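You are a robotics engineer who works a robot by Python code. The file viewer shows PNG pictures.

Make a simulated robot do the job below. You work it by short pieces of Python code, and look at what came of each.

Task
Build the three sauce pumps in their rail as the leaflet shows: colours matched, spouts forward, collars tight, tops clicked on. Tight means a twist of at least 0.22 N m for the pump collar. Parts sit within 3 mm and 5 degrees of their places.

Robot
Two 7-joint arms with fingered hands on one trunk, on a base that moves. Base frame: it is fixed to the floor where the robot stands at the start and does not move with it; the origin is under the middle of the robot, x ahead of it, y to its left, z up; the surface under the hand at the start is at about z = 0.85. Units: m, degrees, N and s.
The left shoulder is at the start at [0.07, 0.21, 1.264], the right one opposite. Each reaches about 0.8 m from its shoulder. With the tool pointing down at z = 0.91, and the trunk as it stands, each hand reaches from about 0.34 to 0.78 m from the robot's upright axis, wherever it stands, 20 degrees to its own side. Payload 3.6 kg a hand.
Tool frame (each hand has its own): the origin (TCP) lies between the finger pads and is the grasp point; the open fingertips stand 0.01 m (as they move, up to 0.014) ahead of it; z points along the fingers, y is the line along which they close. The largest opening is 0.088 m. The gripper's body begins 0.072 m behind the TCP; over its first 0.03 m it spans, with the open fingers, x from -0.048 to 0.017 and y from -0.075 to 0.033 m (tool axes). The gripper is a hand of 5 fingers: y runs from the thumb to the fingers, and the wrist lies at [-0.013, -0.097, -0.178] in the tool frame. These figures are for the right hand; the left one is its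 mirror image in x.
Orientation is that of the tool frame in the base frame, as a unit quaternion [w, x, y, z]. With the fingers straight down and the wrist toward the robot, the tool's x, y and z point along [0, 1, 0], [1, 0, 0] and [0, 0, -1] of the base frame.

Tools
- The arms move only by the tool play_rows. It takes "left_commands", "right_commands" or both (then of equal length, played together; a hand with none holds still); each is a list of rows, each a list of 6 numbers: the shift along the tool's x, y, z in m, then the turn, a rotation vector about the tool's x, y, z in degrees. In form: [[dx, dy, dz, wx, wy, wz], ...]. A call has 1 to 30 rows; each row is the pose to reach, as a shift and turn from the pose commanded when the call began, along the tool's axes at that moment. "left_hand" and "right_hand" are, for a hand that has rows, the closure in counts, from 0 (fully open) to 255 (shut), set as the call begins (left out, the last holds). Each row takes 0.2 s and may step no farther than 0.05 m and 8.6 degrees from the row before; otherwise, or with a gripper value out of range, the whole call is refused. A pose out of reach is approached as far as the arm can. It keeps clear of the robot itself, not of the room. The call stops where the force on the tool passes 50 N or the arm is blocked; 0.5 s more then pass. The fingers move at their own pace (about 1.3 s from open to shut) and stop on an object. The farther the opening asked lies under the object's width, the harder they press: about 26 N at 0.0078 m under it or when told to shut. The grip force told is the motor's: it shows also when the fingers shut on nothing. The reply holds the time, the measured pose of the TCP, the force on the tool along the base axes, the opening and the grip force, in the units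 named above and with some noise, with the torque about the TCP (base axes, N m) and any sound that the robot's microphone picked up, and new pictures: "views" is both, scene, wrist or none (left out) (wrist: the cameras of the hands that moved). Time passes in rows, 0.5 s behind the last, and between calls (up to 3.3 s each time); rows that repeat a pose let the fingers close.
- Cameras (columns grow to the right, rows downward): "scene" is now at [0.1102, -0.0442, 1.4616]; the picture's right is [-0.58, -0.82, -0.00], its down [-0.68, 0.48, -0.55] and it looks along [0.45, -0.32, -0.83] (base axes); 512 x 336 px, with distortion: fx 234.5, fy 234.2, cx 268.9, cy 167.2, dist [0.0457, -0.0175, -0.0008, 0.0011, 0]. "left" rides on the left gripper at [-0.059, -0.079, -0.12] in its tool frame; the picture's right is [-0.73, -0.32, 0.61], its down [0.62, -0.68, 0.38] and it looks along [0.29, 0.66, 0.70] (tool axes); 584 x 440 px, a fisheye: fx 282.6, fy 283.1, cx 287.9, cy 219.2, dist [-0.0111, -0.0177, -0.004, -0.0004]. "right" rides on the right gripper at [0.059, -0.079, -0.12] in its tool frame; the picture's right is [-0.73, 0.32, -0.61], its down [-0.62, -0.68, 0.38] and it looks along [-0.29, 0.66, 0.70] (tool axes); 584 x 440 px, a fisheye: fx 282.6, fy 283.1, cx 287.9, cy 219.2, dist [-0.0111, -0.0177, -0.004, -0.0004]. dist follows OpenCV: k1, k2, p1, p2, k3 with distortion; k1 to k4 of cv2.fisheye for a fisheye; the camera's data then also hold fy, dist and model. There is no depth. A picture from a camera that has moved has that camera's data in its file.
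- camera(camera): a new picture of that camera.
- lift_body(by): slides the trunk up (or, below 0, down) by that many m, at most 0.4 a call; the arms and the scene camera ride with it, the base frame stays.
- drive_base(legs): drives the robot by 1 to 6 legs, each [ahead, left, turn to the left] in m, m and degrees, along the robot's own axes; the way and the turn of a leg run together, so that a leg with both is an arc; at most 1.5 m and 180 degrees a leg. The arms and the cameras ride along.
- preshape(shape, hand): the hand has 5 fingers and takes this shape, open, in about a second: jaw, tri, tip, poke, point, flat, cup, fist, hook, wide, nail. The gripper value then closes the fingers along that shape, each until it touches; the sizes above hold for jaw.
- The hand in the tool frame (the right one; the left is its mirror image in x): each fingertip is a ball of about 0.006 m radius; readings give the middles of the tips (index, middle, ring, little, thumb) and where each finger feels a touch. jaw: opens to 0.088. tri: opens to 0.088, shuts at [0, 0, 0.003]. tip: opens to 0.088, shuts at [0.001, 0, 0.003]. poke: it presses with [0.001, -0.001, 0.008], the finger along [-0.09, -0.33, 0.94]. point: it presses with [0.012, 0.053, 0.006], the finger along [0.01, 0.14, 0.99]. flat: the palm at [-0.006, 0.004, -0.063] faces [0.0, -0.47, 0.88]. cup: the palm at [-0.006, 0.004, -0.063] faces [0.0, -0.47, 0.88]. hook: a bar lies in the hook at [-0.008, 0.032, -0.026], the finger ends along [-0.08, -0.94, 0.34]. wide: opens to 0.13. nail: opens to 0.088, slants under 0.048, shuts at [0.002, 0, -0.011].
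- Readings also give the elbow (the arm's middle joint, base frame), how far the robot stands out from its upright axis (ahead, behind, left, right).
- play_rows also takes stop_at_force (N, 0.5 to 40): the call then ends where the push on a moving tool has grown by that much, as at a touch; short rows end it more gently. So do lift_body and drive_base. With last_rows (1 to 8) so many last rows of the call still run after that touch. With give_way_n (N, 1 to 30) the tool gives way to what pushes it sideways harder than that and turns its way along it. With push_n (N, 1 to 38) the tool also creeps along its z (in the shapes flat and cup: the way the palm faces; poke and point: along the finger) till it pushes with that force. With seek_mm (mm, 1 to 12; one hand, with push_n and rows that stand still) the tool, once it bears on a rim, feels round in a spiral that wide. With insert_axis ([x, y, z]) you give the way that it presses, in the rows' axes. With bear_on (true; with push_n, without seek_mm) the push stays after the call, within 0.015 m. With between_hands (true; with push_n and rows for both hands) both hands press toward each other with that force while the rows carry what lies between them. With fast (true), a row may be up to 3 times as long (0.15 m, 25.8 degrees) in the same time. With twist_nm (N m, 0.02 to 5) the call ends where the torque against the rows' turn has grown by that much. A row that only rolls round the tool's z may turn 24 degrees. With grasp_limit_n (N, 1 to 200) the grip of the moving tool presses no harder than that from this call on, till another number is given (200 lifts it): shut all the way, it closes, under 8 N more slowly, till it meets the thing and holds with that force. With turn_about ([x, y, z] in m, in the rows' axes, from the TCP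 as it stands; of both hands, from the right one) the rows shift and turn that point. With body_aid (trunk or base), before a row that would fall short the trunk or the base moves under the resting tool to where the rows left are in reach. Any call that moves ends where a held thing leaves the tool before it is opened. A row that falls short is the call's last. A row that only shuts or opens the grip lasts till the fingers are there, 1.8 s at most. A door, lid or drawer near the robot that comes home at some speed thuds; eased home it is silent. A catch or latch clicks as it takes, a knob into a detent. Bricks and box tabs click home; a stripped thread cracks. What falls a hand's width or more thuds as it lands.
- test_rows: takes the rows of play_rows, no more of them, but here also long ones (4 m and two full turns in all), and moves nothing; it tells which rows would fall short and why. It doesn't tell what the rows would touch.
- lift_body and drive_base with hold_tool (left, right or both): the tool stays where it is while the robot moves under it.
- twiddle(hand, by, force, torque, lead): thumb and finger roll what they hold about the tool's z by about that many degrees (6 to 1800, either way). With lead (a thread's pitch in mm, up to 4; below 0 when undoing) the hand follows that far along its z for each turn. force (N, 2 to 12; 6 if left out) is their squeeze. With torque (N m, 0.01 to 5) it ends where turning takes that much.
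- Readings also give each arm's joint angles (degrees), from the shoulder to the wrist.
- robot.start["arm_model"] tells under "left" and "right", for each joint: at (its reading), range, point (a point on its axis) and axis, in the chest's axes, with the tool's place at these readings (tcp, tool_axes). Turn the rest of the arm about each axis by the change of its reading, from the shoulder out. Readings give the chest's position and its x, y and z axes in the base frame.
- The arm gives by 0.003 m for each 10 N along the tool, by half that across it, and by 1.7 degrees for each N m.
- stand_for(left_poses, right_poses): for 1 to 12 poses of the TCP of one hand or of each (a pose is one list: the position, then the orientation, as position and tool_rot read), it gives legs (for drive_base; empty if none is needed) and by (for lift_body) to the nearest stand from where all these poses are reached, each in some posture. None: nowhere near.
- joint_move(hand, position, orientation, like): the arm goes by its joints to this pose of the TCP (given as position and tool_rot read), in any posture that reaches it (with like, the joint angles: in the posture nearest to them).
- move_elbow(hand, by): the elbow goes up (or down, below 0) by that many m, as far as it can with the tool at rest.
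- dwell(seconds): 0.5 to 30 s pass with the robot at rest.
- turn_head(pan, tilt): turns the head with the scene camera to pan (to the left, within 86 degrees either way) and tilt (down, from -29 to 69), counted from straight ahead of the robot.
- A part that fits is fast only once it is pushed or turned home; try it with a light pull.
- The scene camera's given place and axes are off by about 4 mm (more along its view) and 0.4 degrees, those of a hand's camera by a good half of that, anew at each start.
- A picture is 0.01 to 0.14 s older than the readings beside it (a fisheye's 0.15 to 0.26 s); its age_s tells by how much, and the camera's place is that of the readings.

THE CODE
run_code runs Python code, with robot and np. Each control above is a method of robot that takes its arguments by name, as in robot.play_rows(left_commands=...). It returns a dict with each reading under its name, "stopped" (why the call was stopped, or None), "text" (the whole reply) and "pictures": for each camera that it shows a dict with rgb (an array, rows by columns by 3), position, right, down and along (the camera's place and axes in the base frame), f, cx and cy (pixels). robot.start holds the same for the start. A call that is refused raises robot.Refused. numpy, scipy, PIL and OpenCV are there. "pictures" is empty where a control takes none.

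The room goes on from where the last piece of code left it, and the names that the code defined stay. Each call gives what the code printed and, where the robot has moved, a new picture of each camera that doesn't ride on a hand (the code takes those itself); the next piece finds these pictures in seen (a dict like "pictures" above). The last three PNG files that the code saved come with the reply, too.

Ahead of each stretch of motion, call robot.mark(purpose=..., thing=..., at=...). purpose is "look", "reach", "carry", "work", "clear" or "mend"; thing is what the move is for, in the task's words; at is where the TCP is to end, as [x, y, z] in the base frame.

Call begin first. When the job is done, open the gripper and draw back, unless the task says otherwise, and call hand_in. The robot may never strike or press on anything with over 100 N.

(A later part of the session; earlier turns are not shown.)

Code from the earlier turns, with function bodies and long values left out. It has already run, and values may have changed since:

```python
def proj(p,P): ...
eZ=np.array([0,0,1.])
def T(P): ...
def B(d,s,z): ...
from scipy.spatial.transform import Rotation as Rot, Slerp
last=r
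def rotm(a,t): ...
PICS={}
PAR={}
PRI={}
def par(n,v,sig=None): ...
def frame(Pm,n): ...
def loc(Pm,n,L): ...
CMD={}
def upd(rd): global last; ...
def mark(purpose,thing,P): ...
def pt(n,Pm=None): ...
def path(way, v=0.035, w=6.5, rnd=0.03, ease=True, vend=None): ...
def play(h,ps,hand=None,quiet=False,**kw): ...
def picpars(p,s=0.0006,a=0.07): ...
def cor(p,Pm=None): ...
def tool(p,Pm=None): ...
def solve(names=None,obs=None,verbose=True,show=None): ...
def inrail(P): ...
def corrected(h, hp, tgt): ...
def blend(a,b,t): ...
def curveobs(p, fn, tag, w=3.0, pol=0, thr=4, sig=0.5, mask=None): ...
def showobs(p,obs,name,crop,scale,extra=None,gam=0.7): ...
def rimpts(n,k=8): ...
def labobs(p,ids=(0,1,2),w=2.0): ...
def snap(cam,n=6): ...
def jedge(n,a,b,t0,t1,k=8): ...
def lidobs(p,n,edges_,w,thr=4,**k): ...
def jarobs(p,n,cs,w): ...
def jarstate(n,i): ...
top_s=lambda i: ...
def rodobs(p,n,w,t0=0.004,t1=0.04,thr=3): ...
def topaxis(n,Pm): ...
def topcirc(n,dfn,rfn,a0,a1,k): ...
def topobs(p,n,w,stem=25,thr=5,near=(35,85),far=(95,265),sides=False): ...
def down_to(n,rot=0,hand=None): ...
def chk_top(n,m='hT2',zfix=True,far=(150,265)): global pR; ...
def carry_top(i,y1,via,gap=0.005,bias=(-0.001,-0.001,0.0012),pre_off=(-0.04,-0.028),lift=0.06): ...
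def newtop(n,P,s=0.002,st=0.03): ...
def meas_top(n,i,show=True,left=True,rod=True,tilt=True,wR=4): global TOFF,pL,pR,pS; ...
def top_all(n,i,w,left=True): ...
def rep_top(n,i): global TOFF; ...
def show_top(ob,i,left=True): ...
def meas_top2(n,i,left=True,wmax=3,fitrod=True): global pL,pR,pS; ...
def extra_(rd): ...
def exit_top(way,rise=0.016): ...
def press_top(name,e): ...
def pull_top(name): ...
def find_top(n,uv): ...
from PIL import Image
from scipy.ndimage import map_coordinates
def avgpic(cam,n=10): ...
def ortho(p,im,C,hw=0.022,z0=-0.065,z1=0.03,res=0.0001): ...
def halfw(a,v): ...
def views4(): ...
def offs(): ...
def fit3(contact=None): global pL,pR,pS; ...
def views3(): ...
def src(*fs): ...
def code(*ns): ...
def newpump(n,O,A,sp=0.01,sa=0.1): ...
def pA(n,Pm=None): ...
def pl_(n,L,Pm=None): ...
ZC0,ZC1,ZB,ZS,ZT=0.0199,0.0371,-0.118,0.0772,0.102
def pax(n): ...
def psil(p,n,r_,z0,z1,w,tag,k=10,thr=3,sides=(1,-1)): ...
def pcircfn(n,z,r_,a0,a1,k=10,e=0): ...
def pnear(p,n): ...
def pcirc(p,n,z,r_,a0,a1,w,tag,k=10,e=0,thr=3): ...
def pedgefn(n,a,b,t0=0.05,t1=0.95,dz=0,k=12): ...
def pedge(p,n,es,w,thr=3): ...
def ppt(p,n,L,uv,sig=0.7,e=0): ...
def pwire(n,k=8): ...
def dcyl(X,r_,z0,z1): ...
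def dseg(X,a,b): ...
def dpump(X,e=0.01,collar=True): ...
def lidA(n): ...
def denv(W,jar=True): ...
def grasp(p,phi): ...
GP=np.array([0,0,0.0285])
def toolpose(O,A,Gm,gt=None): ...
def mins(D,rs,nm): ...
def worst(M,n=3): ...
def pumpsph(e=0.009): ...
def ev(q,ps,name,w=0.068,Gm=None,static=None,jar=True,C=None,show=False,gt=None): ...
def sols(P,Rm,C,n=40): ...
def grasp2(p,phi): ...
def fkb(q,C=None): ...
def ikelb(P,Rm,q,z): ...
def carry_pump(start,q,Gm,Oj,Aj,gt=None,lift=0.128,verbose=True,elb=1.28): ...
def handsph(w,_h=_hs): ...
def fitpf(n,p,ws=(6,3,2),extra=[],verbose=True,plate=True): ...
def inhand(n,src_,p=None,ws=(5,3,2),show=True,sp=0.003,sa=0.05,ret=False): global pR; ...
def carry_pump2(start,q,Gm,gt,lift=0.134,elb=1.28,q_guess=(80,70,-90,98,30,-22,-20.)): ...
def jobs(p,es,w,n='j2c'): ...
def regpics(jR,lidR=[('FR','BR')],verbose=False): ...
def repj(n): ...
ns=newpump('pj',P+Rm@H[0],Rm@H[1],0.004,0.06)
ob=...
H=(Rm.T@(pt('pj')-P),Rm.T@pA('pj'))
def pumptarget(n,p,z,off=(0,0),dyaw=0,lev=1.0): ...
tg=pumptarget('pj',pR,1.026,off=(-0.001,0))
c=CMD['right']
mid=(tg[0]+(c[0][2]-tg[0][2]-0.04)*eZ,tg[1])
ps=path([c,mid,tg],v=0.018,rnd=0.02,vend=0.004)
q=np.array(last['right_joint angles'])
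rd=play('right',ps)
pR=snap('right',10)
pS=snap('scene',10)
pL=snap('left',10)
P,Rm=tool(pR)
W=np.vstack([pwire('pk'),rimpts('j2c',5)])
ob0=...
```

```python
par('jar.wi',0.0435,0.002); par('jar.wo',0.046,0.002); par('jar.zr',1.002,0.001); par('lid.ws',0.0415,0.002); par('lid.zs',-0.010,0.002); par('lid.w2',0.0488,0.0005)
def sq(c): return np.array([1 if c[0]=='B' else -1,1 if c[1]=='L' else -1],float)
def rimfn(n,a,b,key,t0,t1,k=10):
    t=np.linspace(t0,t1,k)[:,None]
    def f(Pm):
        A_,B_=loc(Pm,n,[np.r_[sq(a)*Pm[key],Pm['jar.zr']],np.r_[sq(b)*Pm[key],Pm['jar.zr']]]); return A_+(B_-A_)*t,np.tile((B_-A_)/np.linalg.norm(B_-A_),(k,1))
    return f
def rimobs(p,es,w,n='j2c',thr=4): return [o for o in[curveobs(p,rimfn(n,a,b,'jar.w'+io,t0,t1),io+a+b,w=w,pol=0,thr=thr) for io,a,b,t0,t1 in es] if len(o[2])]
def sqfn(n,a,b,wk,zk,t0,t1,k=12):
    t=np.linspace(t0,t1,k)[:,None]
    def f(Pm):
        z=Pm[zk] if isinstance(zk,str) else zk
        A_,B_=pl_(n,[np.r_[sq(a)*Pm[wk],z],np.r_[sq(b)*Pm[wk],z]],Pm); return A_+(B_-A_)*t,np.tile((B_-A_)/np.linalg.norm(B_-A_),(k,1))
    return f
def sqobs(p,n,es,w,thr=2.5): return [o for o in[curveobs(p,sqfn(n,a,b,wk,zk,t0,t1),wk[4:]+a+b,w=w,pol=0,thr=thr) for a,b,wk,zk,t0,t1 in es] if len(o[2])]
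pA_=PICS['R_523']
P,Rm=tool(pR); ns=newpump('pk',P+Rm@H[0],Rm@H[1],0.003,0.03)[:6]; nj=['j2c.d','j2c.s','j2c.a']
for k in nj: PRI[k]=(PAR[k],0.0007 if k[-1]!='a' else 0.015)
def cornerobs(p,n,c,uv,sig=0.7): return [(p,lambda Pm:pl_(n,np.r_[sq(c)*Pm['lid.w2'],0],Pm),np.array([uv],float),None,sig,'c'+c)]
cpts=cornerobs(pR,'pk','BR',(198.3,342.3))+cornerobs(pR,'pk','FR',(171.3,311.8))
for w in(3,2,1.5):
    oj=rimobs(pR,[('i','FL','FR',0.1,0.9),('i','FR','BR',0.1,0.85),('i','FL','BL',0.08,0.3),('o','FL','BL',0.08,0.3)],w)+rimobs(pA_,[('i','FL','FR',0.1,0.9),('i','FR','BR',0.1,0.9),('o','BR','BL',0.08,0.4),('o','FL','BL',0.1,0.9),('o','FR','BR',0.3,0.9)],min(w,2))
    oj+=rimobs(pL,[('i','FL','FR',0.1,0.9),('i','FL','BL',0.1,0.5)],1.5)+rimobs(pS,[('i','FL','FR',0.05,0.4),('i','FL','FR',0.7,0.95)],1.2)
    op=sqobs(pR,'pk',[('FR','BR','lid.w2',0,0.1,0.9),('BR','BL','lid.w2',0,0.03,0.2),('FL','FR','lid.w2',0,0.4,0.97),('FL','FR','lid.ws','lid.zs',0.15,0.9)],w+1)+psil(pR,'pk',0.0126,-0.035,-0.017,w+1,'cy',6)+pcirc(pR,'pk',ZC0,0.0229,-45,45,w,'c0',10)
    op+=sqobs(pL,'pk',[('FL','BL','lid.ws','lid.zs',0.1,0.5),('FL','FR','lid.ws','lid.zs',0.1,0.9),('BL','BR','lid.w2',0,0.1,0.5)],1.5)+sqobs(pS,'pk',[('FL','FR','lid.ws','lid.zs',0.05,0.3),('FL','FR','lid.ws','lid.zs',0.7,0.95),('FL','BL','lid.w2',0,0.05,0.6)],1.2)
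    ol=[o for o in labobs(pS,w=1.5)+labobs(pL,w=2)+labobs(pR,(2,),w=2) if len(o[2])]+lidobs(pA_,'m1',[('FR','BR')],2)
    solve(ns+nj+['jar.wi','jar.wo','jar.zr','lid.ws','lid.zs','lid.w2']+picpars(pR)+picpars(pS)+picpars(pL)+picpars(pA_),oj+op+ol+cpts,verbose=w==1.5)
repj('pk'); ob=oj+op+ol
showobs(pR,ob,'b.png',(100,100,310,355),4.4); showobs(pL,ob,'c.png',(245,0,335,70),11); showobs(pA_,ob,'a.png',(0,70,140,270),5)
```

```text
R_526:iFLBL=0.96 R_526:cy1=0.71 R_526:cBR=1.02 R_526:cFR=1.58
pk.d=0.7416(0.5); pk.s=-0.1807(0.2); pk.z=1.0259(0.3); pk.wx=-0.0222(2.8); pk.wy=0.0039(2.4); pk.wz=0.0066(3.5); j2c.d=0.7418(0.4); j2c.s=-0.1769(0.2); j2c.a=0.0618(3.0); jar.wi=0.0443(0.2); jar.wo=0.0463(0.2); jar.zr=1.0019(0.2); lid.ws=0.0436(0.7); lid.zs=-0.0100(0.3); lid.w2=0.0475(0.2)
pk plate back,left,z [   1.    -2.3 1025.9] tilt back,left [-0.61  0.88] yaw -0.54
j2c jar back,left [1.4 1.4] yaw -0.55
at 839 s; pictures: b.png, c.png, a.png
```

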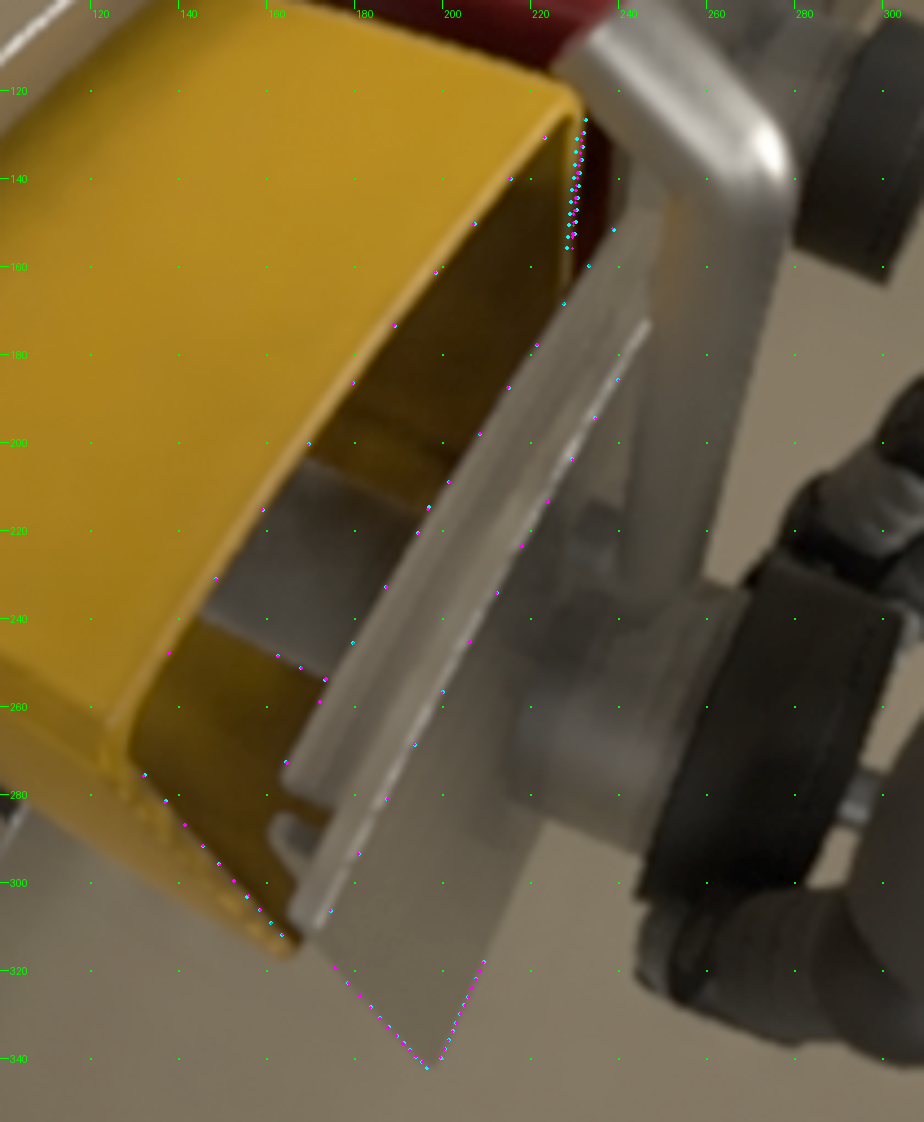

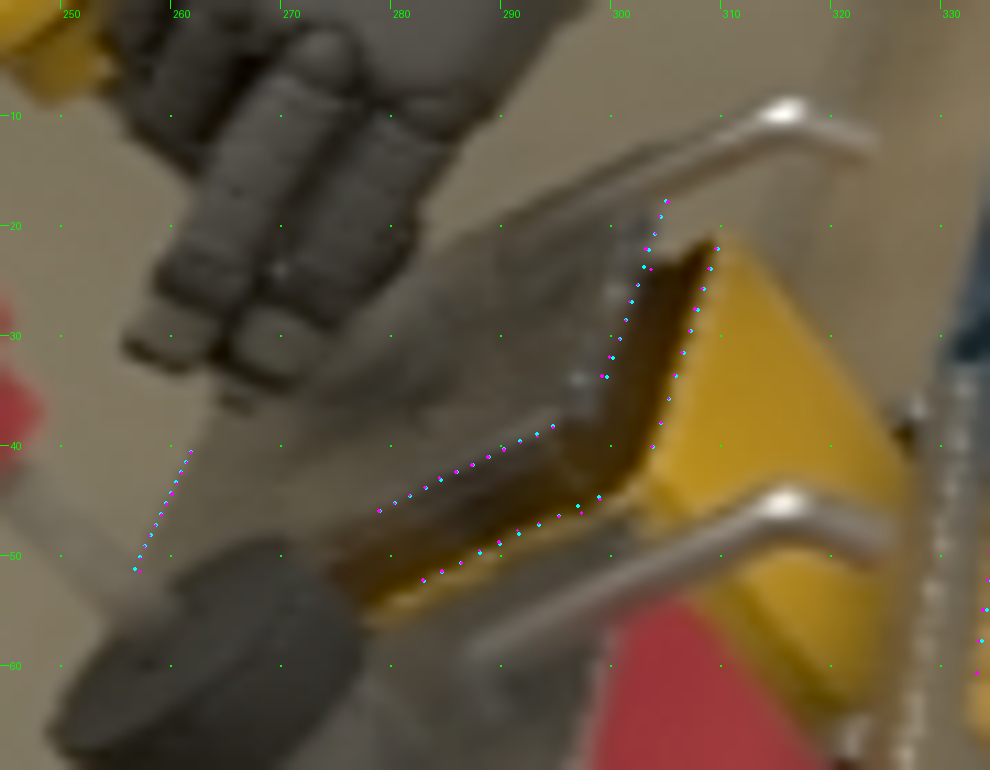

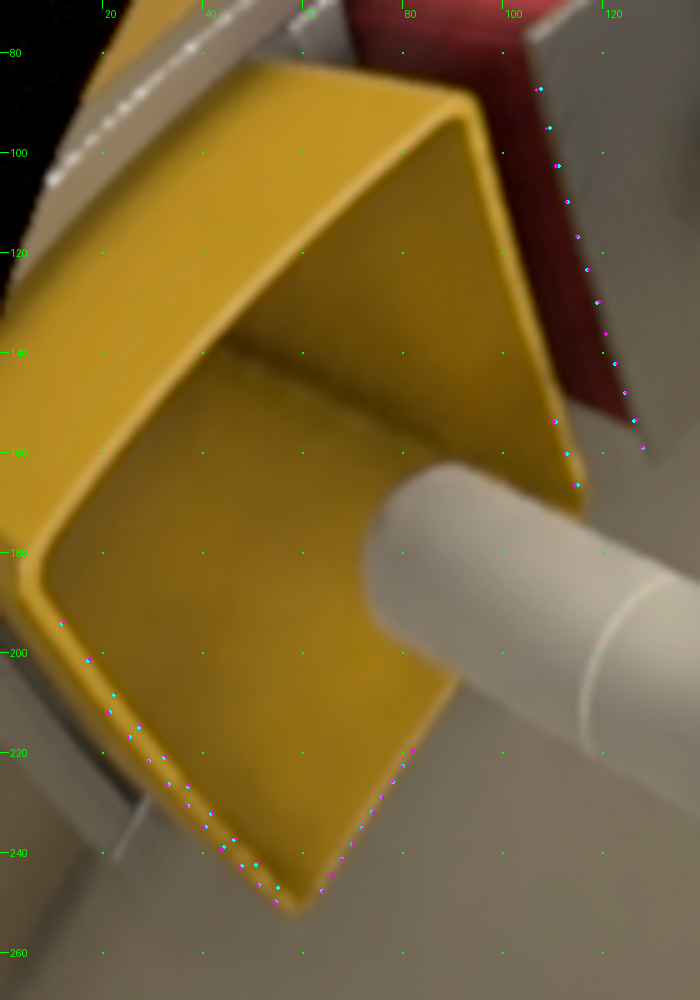

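```python
def faceview(p,face,n='j2c',w0=0.046,hw=0.062,z0=0.985,z1=1.045,res=0.000125,gain=1.8):
    o,f,l=frame(PAR,n); a=np.arange(-hw,hw,res); z=np.arange(z1,z0,-res); A,Z=np.meshgrid(a,z)
    c,r={'F':(-f*w0,-l),'L':(l*w0,-f),'R':(-l*w0,f)}[face]
    uv=proj(cor(p),(o+c+A[...,None]*r+Z[...,None]*eZ).reshape(-1,3)); im=p['rgb'].astype(float)
    O_=np.stack([map_coordinates(im[...,k],[uv[:,1],uv[:,0]],order=3,mode='constant').reshape(A.shape) for k in range(3)],-1); O_=np.clip(O_*gain,0,255).astype(np.uint8)
    for x in(-0.0488,-0.044,0,0.044,0.0488): O_[::6,int((x+hw)/res)]=(0,255,0)
    for zz in(1.002,): O_[int((z1-zz)/res),::6]=(0,255,255)
    return O_
pS=snap('scene',24); pL=snap('left',24)
for w in(2,1.5): solve(picpars(pS)+picpars(pL),[o for o in labobs(pS,w=w)+labobs(pL,w=w) if len(o[2])],verbose=False)
Image.fromarray(np.vstack([faceview(pS,'F'),faceview(pR,'F')])).save('a.png'); Image.fromarray(np.vstack([faceview(pL,'L'),faceview(pR,'R')])).save('b.png')
print(T(cor(pR)['position']).round(3))
```

```text
[ 0.606 -0.246  1.049]
at 839 s; pictures: a.png, b.png
```

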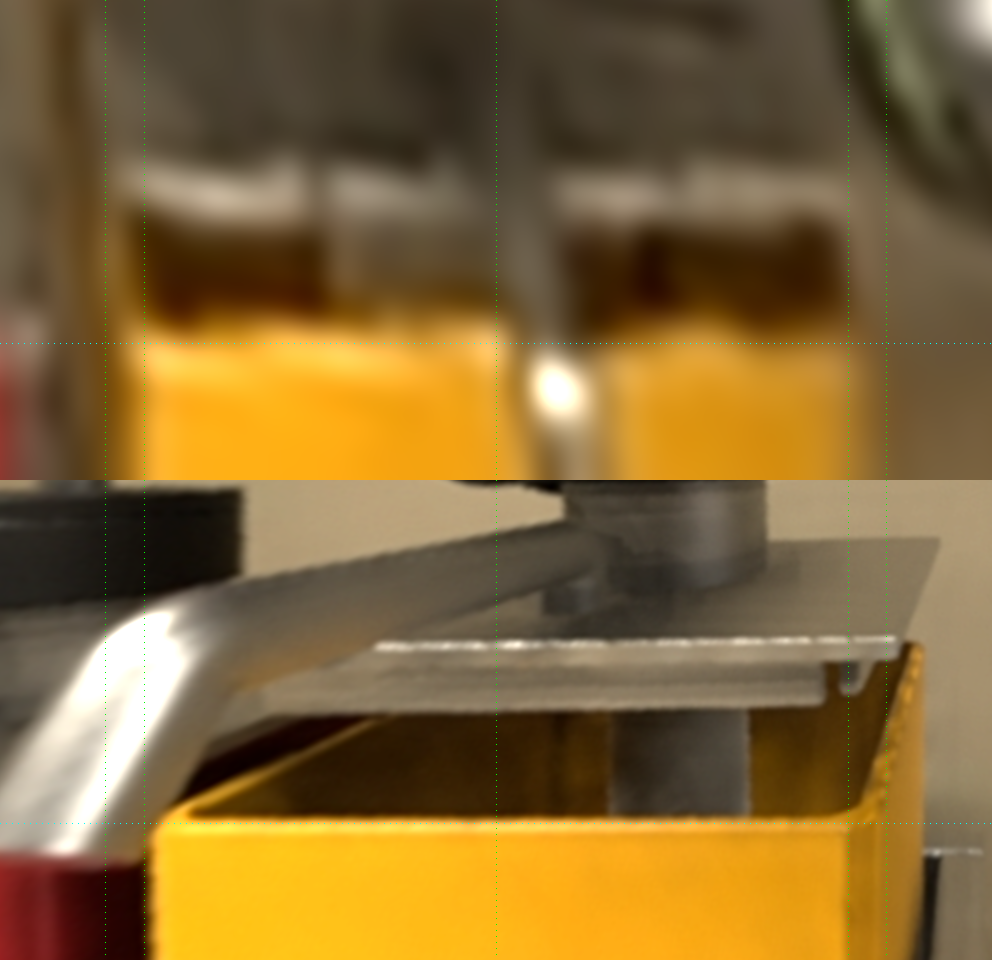

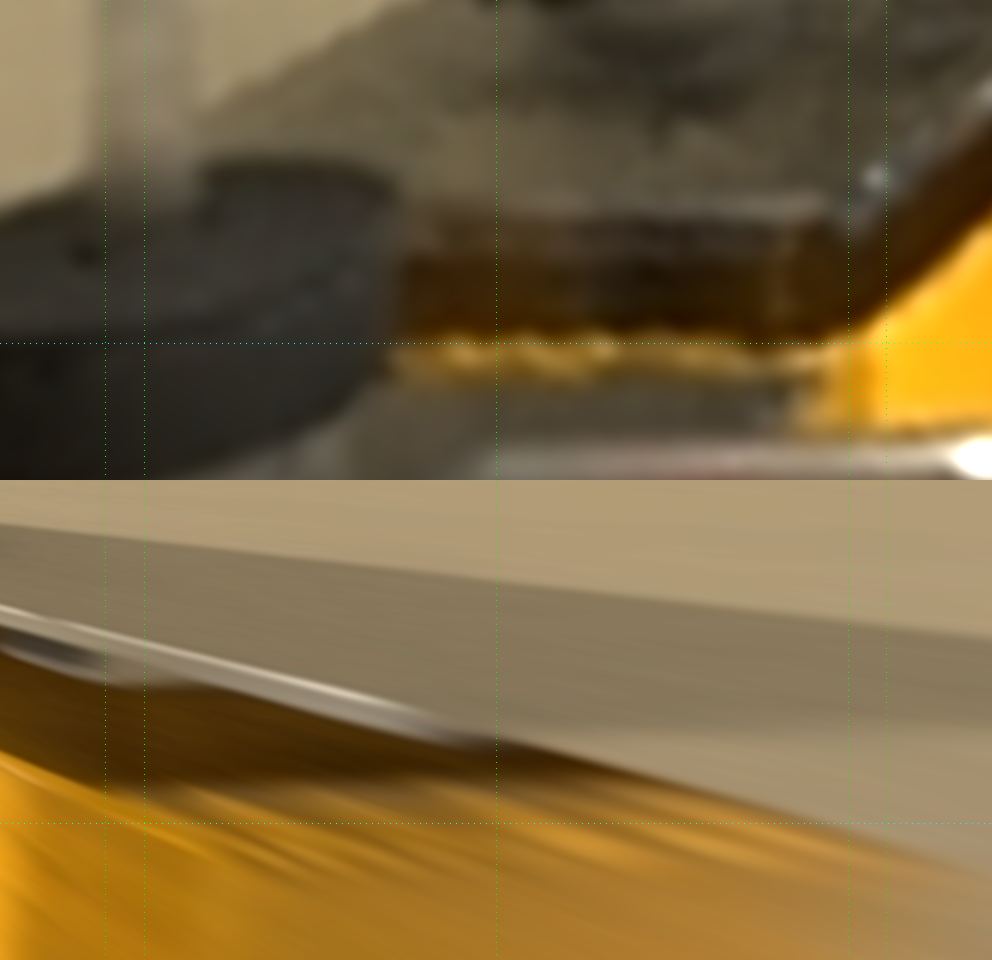

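```python
tg=pumptarget('pk',pR,1.0145,off=(-0.0001,-0.0011)); c=CMD['right']; print(T(tg[0]-c[0]).round(4))
ps=[(c[0]+(tg[0]-c[0])*[f_,f_,g_],blend(c,tg,f_)[1]) for f_,g_ in((0.6,0.3),(1,0.65),(1,0.9),(1,1))]
rd=play('right',ps,stop_at_force=4); print(extra_(rd))
def fitlid(n,prev,verbose=True):
    global pR,pS,pL
    P0,R0_=tool(pR); Hh=(R0_.T@(pt(prev)-P0),R0_.T@pA(prev))
    pR=snap('right',10); pS=snap('scene',16); pL=snap('left',16)
    for k in picpars(pR): PRI[k]=(PRI[k][0],PRI[k][1]*3)
    for w in(6,3,2):
        ol=[o for o in labobs(pS,w=1.5)+labobs(pL,w=2)+labobs(pR,(2,),w=w) if len(o[2])]+rimobs(pR,[('i','FL','FR',0.1,0.9)],w)
        solve(picpars(pR)+picpars(pS)+picpars(pL),ol,verbose=False)
    P,Rm=tool(pR); ns=newpump(n,P+Rm@Hh[0],Rm@Hh[1],0.001,0.02)[:6]
    for w in(3,2):
        op=sqobs(pR,n,[('FR','BR','lid.w2',0,0.1,0.9),('BR','BL','lid.w2',0,0.03,0.2),('FL','FR','lid.w2',0,0.4,0.97)],w+1)+pcirc(pR,n,ZC0,0.0229,-45,45,w,'c0',10)
        solve(ns,op,verbose=False)
    repj(n); return op+ol
ob=fitlid('pl2_','pk')
Image.fromarray(np.vstack([faceview(pL,'L'),faceview(pR,'F')])).save('a.png'); showobs(pR,ob,'b.png',(100,100,310,355),4.4)
```

```text
[ 0.0005  0.0023 -0.0114]
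t=839.9 stop=None right pos=[ 0.7471 -0.1747  1.0417] y=[0.065 0.997 0.029] z=[ 0.908 -0.047 -0.417] F=[-0.5 -1.2 -0.2] M=[-0.04 -0.04  0.03] w=0.0319 ff=26.2
   q [54.6, 55.7, -67.6, 86.1, 26.6, -13.4, -26.4] elbow [ 0.361 -0.45   1.179] chest [-0.035  -0.091   1.2866] {'shelf': (0.163, 'fore'), 'leaf': (0.028, 'fore'), 'wall': (0.107, 'fing')}
    {'right_touch': [[0.0072, 0.0218, 0.0021], [-0.0052, 0.02, 0.0019], None, None, [0.0002, -0.0244, -0.0017]], "right joints allow a turn about the tool's z of": [80.0, -180.0]}
   meas-cmd [-0.0013 -0.0005 -0.0022] [-0.13  0.35  0.11]
[]
pl2_ plate back,left,z [   0.7    0.6 1013.4] tilt back,left [-1.34 -0.87] yaw -0.68
j2c jar back,left [1.4 1.4] yaw -0.55
at 840 s; pictures: scene, a.png, b.png
```

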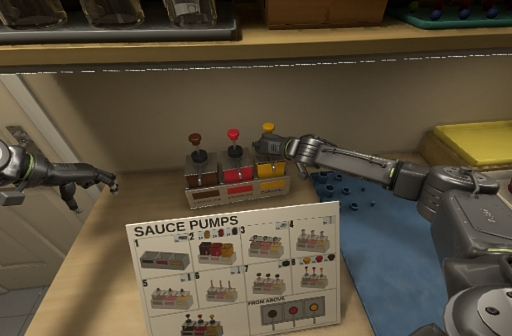

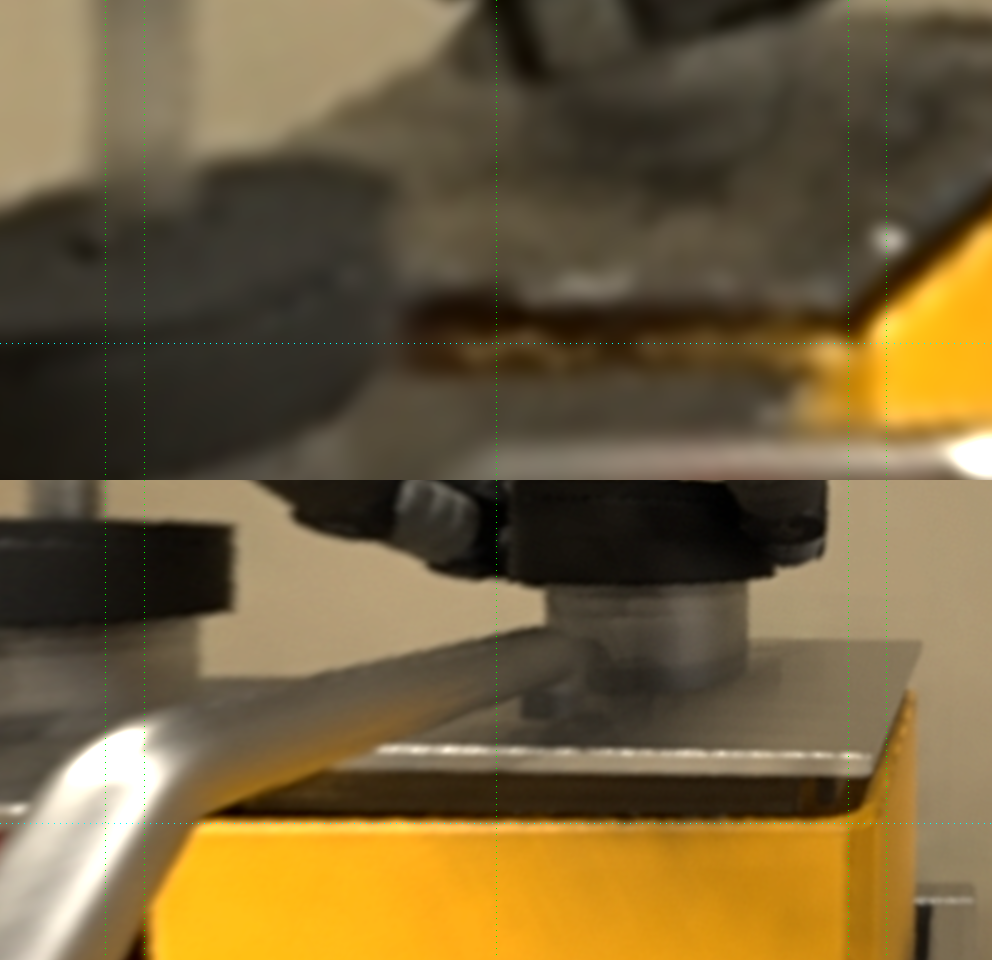

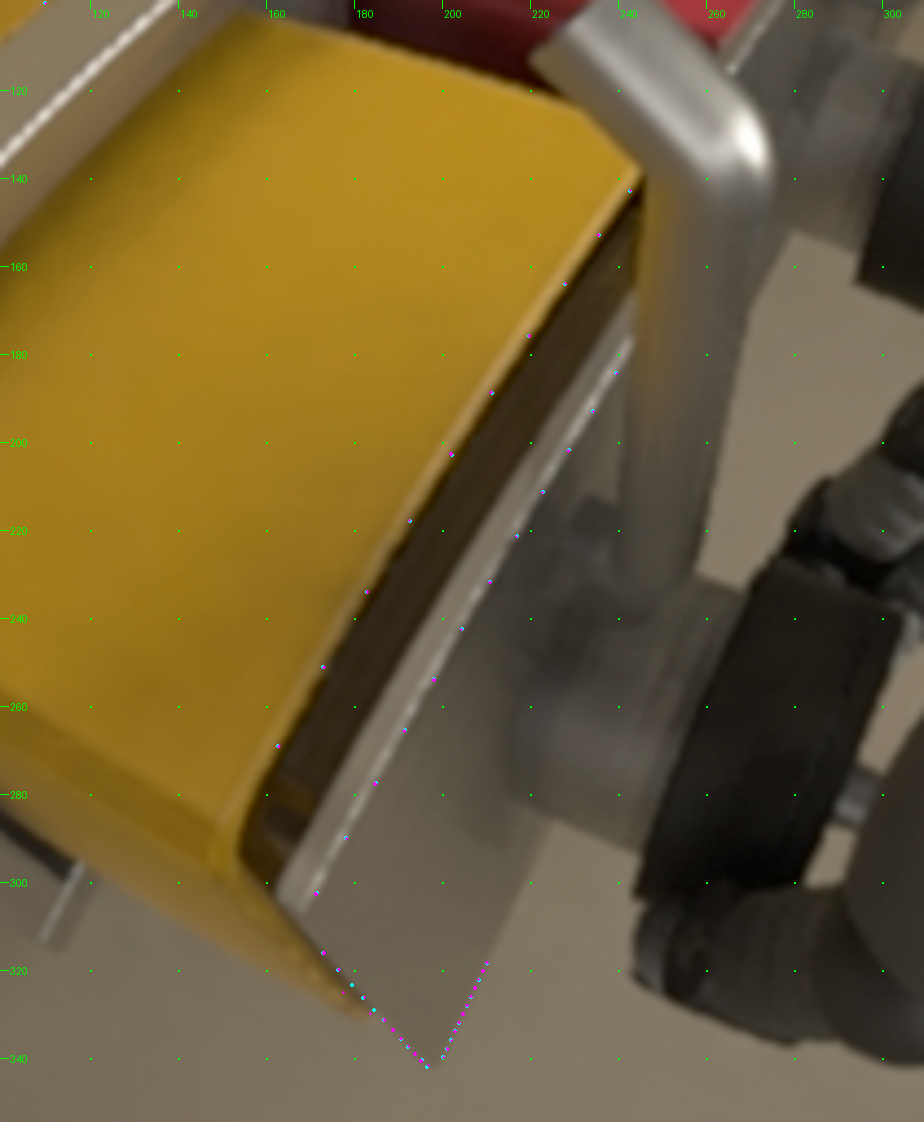

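```python
def ft(n=40):
    R_=[robot.camera(camera='scene') for _ in range(n)]
    if 'right_wrist_force' not in R_[0]: return None
    F=np.array([r['right_wrist_force'] for r in R_]); M=np.array([r['right_wrist_torque'] for r in R_]); print('F',T(F.mean(0)).round(2),F.std(0).round(2),'M',T(M.mean(0)).round(3),M.std(0).round(3)); return F,M
x=ft()
if x is None:
    R_=[upd(robot.dwell(seconds=0.5)) for _ in range(3)]
    for r in R_: print(T(r['right_mean force']).round(2),T(r['right_wrist_torque']).round(3))
showobs(pL,[],'a.png',(245,0,335,70),12); showobs(pS,[],'c.png',(240,135,300,185),16)
```

```text
[-0.3  -0.56 -0.64] [-0.024 -0.021  0.03 ]
[-0.21  0.25 -0.52] [-0.003 -0.045  0.05 ]
[-0.   -0.43 -1.01] [-0.021 -0.052  0.05 ]
at 841 s; pictures: scene, a.png, c.png
```

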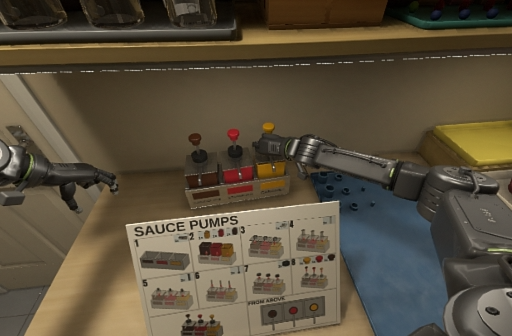

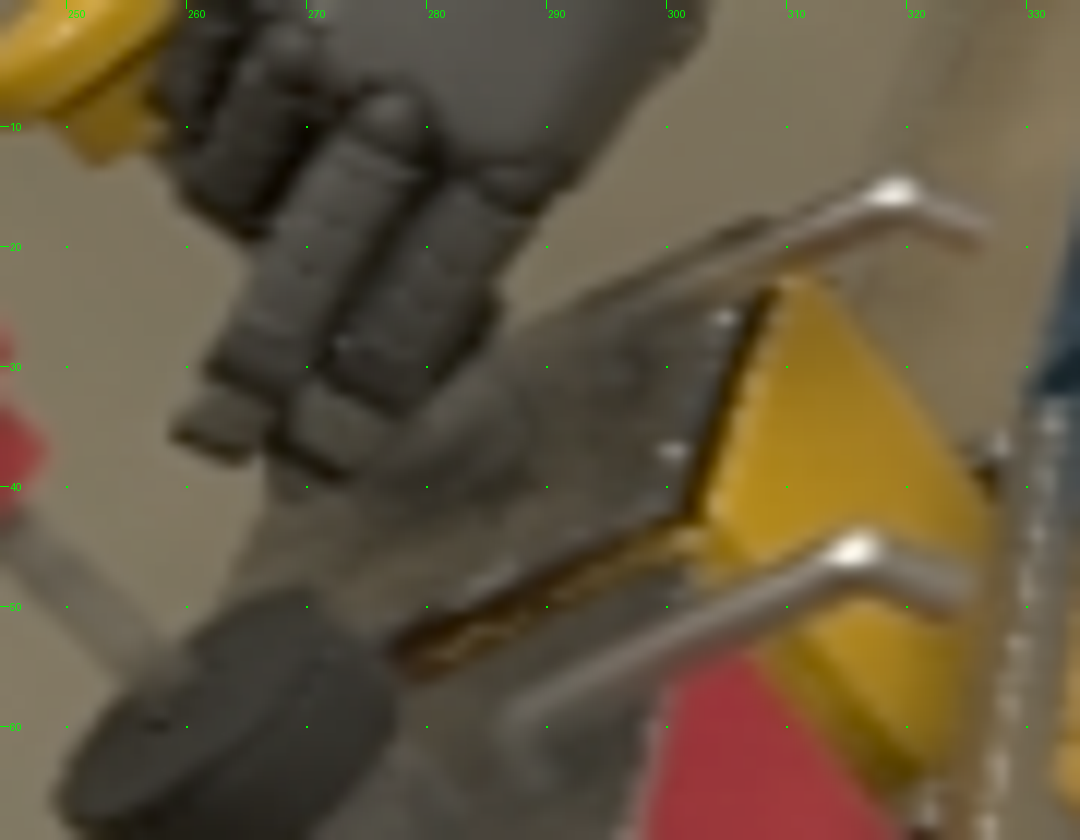

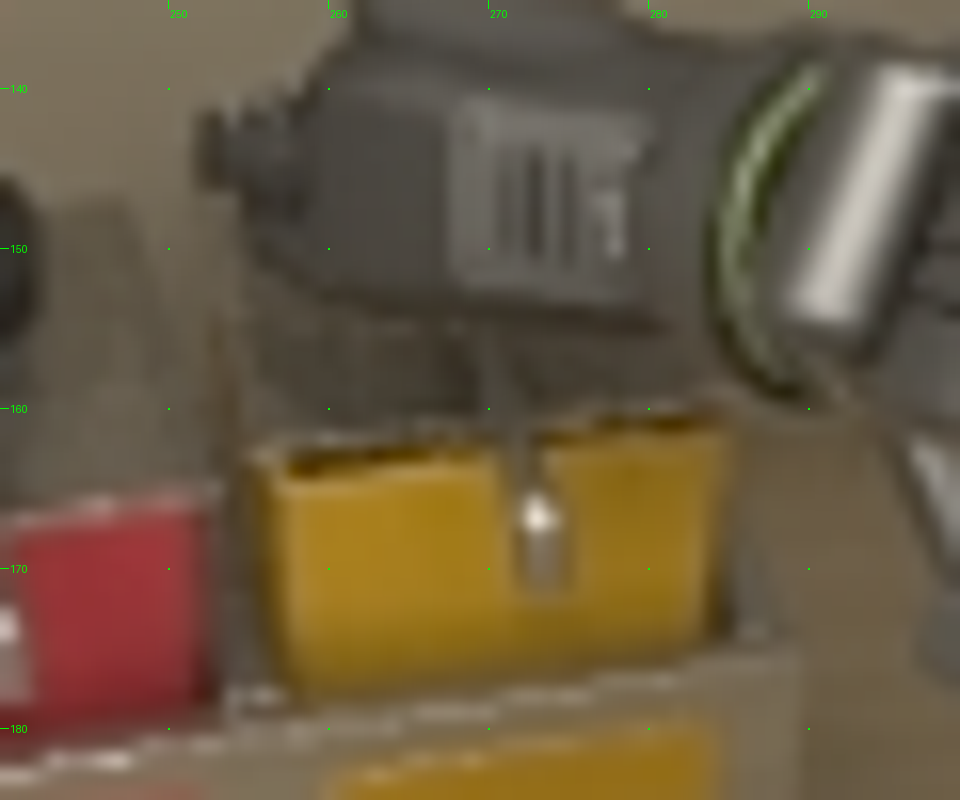

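```python
o,f,l=frame(PAR,'rail'); P,Rm=CMD['right']; e=-0.0014*l+0.0002*f
ps=[(P+e*a_-z*eZ,Rm) for a_,z in((0.6,-0.0006),(1,-0.0004),(1,0.0012),(1,0.003),(1,0.005),(1,0.0065),(1,0.0078))]
rd=play('right',ps,stop_at_force=4); print(extra_(rd))
ob=fitlid('pm','pl2_')
Image.fromarray(np.vstack([faceview(pL,'L'),faceview(pR,'F')])).save('a.png'); showobs(pR,ob,'b.png',(100,100,310,355),4.4)
```

```text
t=843.2 stop=stopped in row 6 (right hand): the force on the tool changed by as much as was asked; the commanded pose now lies on the row's line, as far along as the tool got right pos=[ 0.7477 -0.176   1.0394] y=[0.069 0.997 0.026] z=[ 0.907 -0.052 -0.418] F=[-0.4 -0.3 -0.3] M=[-0.05 -0.06 -0.02] w=0.0323 ff=26.1
   q [54.1, 55.6, -67.3, 85.9, 26.2, -13.2, -26.3] elbow [ 0.364 -0.453  1.182] chest [-0.0351 -0.0907  1.2865] {'shelf': (0.165, 'fore'), 'leaf': (0.027, 'fore'), 'wall': (0.106, 'fing')}
    {'right_touch': [[0.0077, 0.0222, 0.0027], [-0.0073, 0.0204, 0.002], None, None, [-0.0002, -0.0234, -0.0019]], "right joints allow a turn about the tool's z of": [80.0, -180.0], 'stopped in row 6 (right hand)': "the force on the tool changed by as much as was asked; the commanded pose now lies on the row's line, as far along as the tool got"}
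   meas-cmd [0. 0. 0.] [0. 0. 0.]
["stopped in row 6 (right hand): the force on the tool changed by as much as was asked; the commanded pose now lies on the row's line, as far along as the tool got"]
pm plate back,left,z [   0.4    0.1 1010.1] tilt back,left [-1.59 -0.58] yaw -0.03
j2c jar back,left [1.4 1.4] yaw -0.55
at 843 s; pictures: scene, a.png, b.png
```

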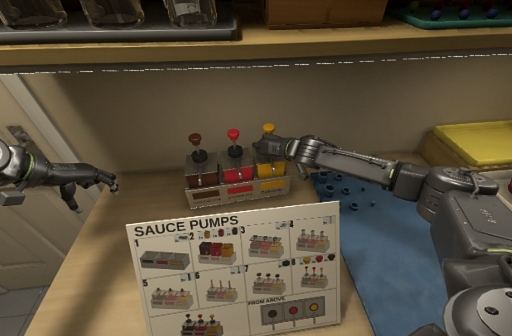

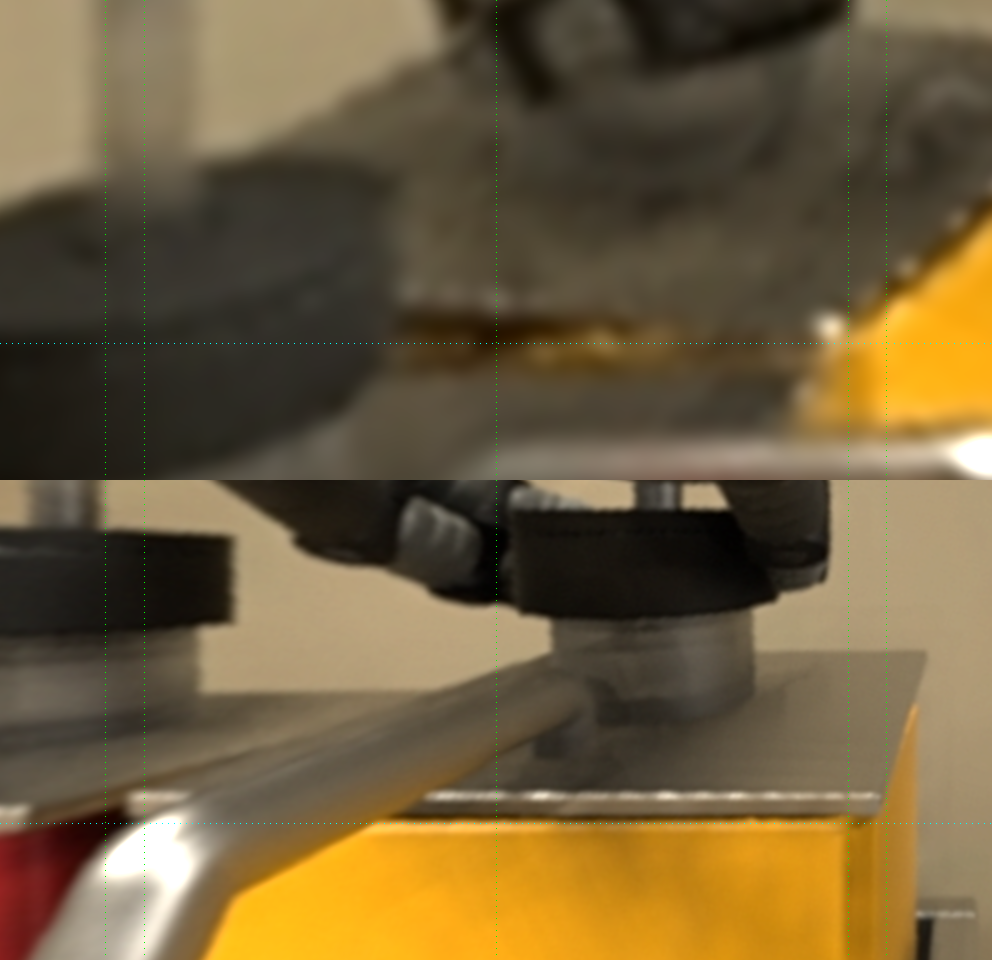

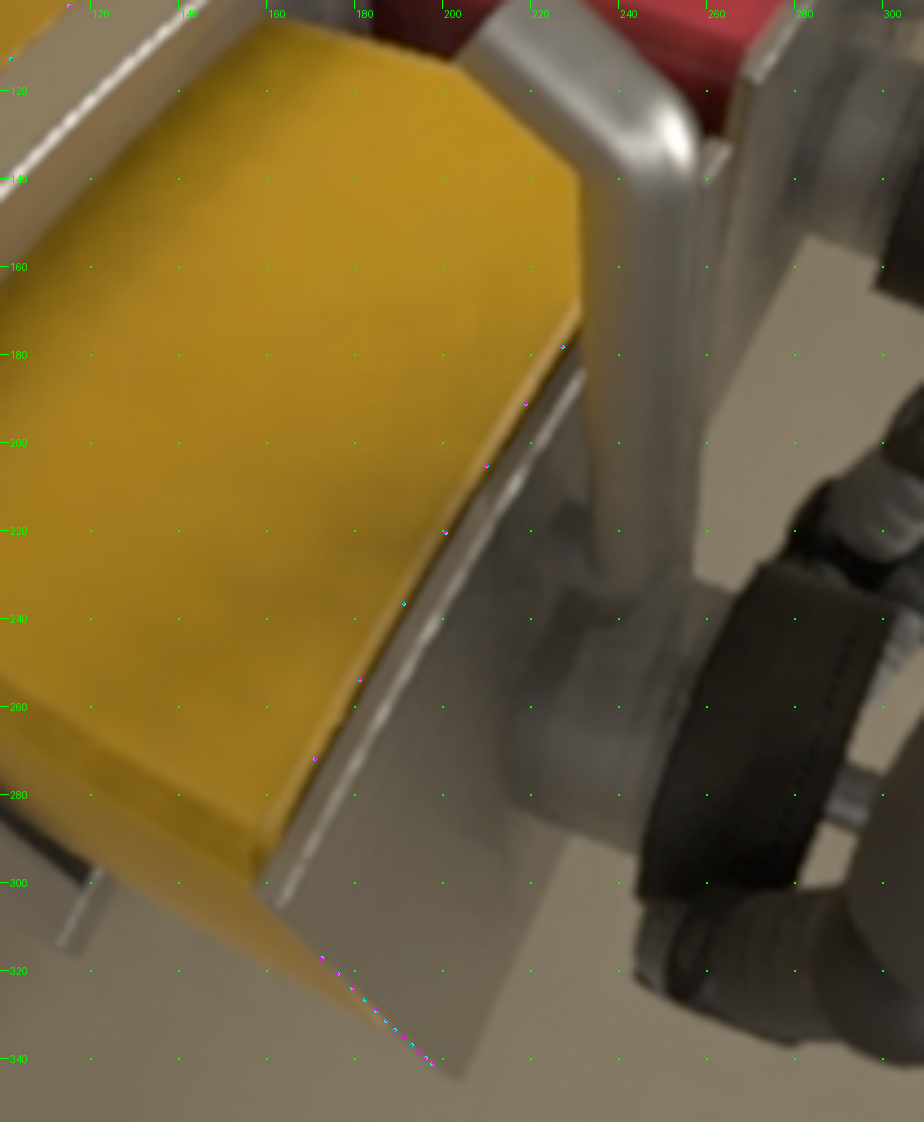

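```python
o,f,l=frame(PAR,'rail')
ns=newpump('pn',pt('pm')-0.0012*eZ,rotm(l,np.radians(-2.5))@pA('pm'),0.003,0.05)[:6]
cpts=cornerobs(pR,'pn','BR',(204.5,344.8))+cornerobs(pR,'pn','FR',(162.7,306.3))+cornerobs(pR,'pn','FL',(265.3,133.5),1.0)
solve(ns,cpts)
for w in(3,2):
    op=sqobs(pR,'pn',[('FR','BR','lid.w2',0,0.15,0.9),('BR','BL','lid.w2',0,0.03,0.25),('FL','FR','lid.w2',0,0.5,0.97)],w)+pcirc(pR,'pn',ZC0,0.0229,-45,45,w,'c0',10)+psil(pR,'pn',0.018,0.006,0.017,w,'nk',5)
    op+=sqobs(pL,'pn',[('BL','BR','lid.w2',0,0.1,0.5),('FL','FR','lid.w2',-0.0025,0.1,0.9),('FL','BL','lid.w2',-0.0025,0.1,0.5)],1.5)
    solve(ns,op+cpts,verbose=w==2)
repj('pn')
for c in('FL','FR','BL','BR'): print(c,((inrail(pl_('pn',np.r_[sq(c)*PAR['lid.w2'],0]))[0]-[0,-PAR['rail.p'],0])*1e3).round(1))
P,Rm=tool(pR); H=(Rm.T@(pt('pn')-P),Rm.T@pA('pn')); print('collar in tool',(H[0]+H[1]@GP).round(4),'axis',H[1][:,2].round(3))
showobs(pR,op+cpts,'b.png',(130,110,330,355),4.4,pwire('pn',3)); showobs(pL,op,'a.png',(235,0,335,70),11,pwire('pn',3))
```

```text
R_534:cBR=0.07 R_534:cFR=0.03 R_534:cFL=0.23
pn.d=0.7445(0.8); pn.s=-0.1773(0.3); pn.z=1.0097(0.4); pn.wx=-0.0087(6.6); pn.wy=-0.0234(5.8); pn.wz=-0.0087(5.4)
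R_534:w2FRBR=0.28 R_534:w2BRBL=0.13 R_534:w2FLFR=0.24 R_534:c0=2.05 R_534:nk1=0.70 L_536:w2BLBR=0.70 L_536:w2FLFR=0.50 L_536:w2FLBL=0.53 R_534:cBR=1.28 R_534:cFR=1.06 R_534:cFL=0.30
pn.d=0.7443(0.3); pn.s=-0.1780(0.1); pn.z=1.0099(0.1); pn.wx=-0.0154(2.9); pn.wy=-0.0179(1.4); pn.wz=-0.0181(3.1)
pn plate back,left,z [   3.8    0.1 1009.9] tilt back,left [-5.1   0.32] yaw -1.07
j2c jar back,left [1.4 1.4] yaw -0.55
FL [ -42.6   48.5 1005.4]
FR [ -44.4  -46.5 1005.8]
BL [  52.    46.7 1013.9]
BR [  50.2  -48.2 1014.3]
collar in tool [ 0.0013 -0.0031 -0.0059] axis [-0.87   0.018 -0.493]
at 843 s; pictures: b.png, a.png
```

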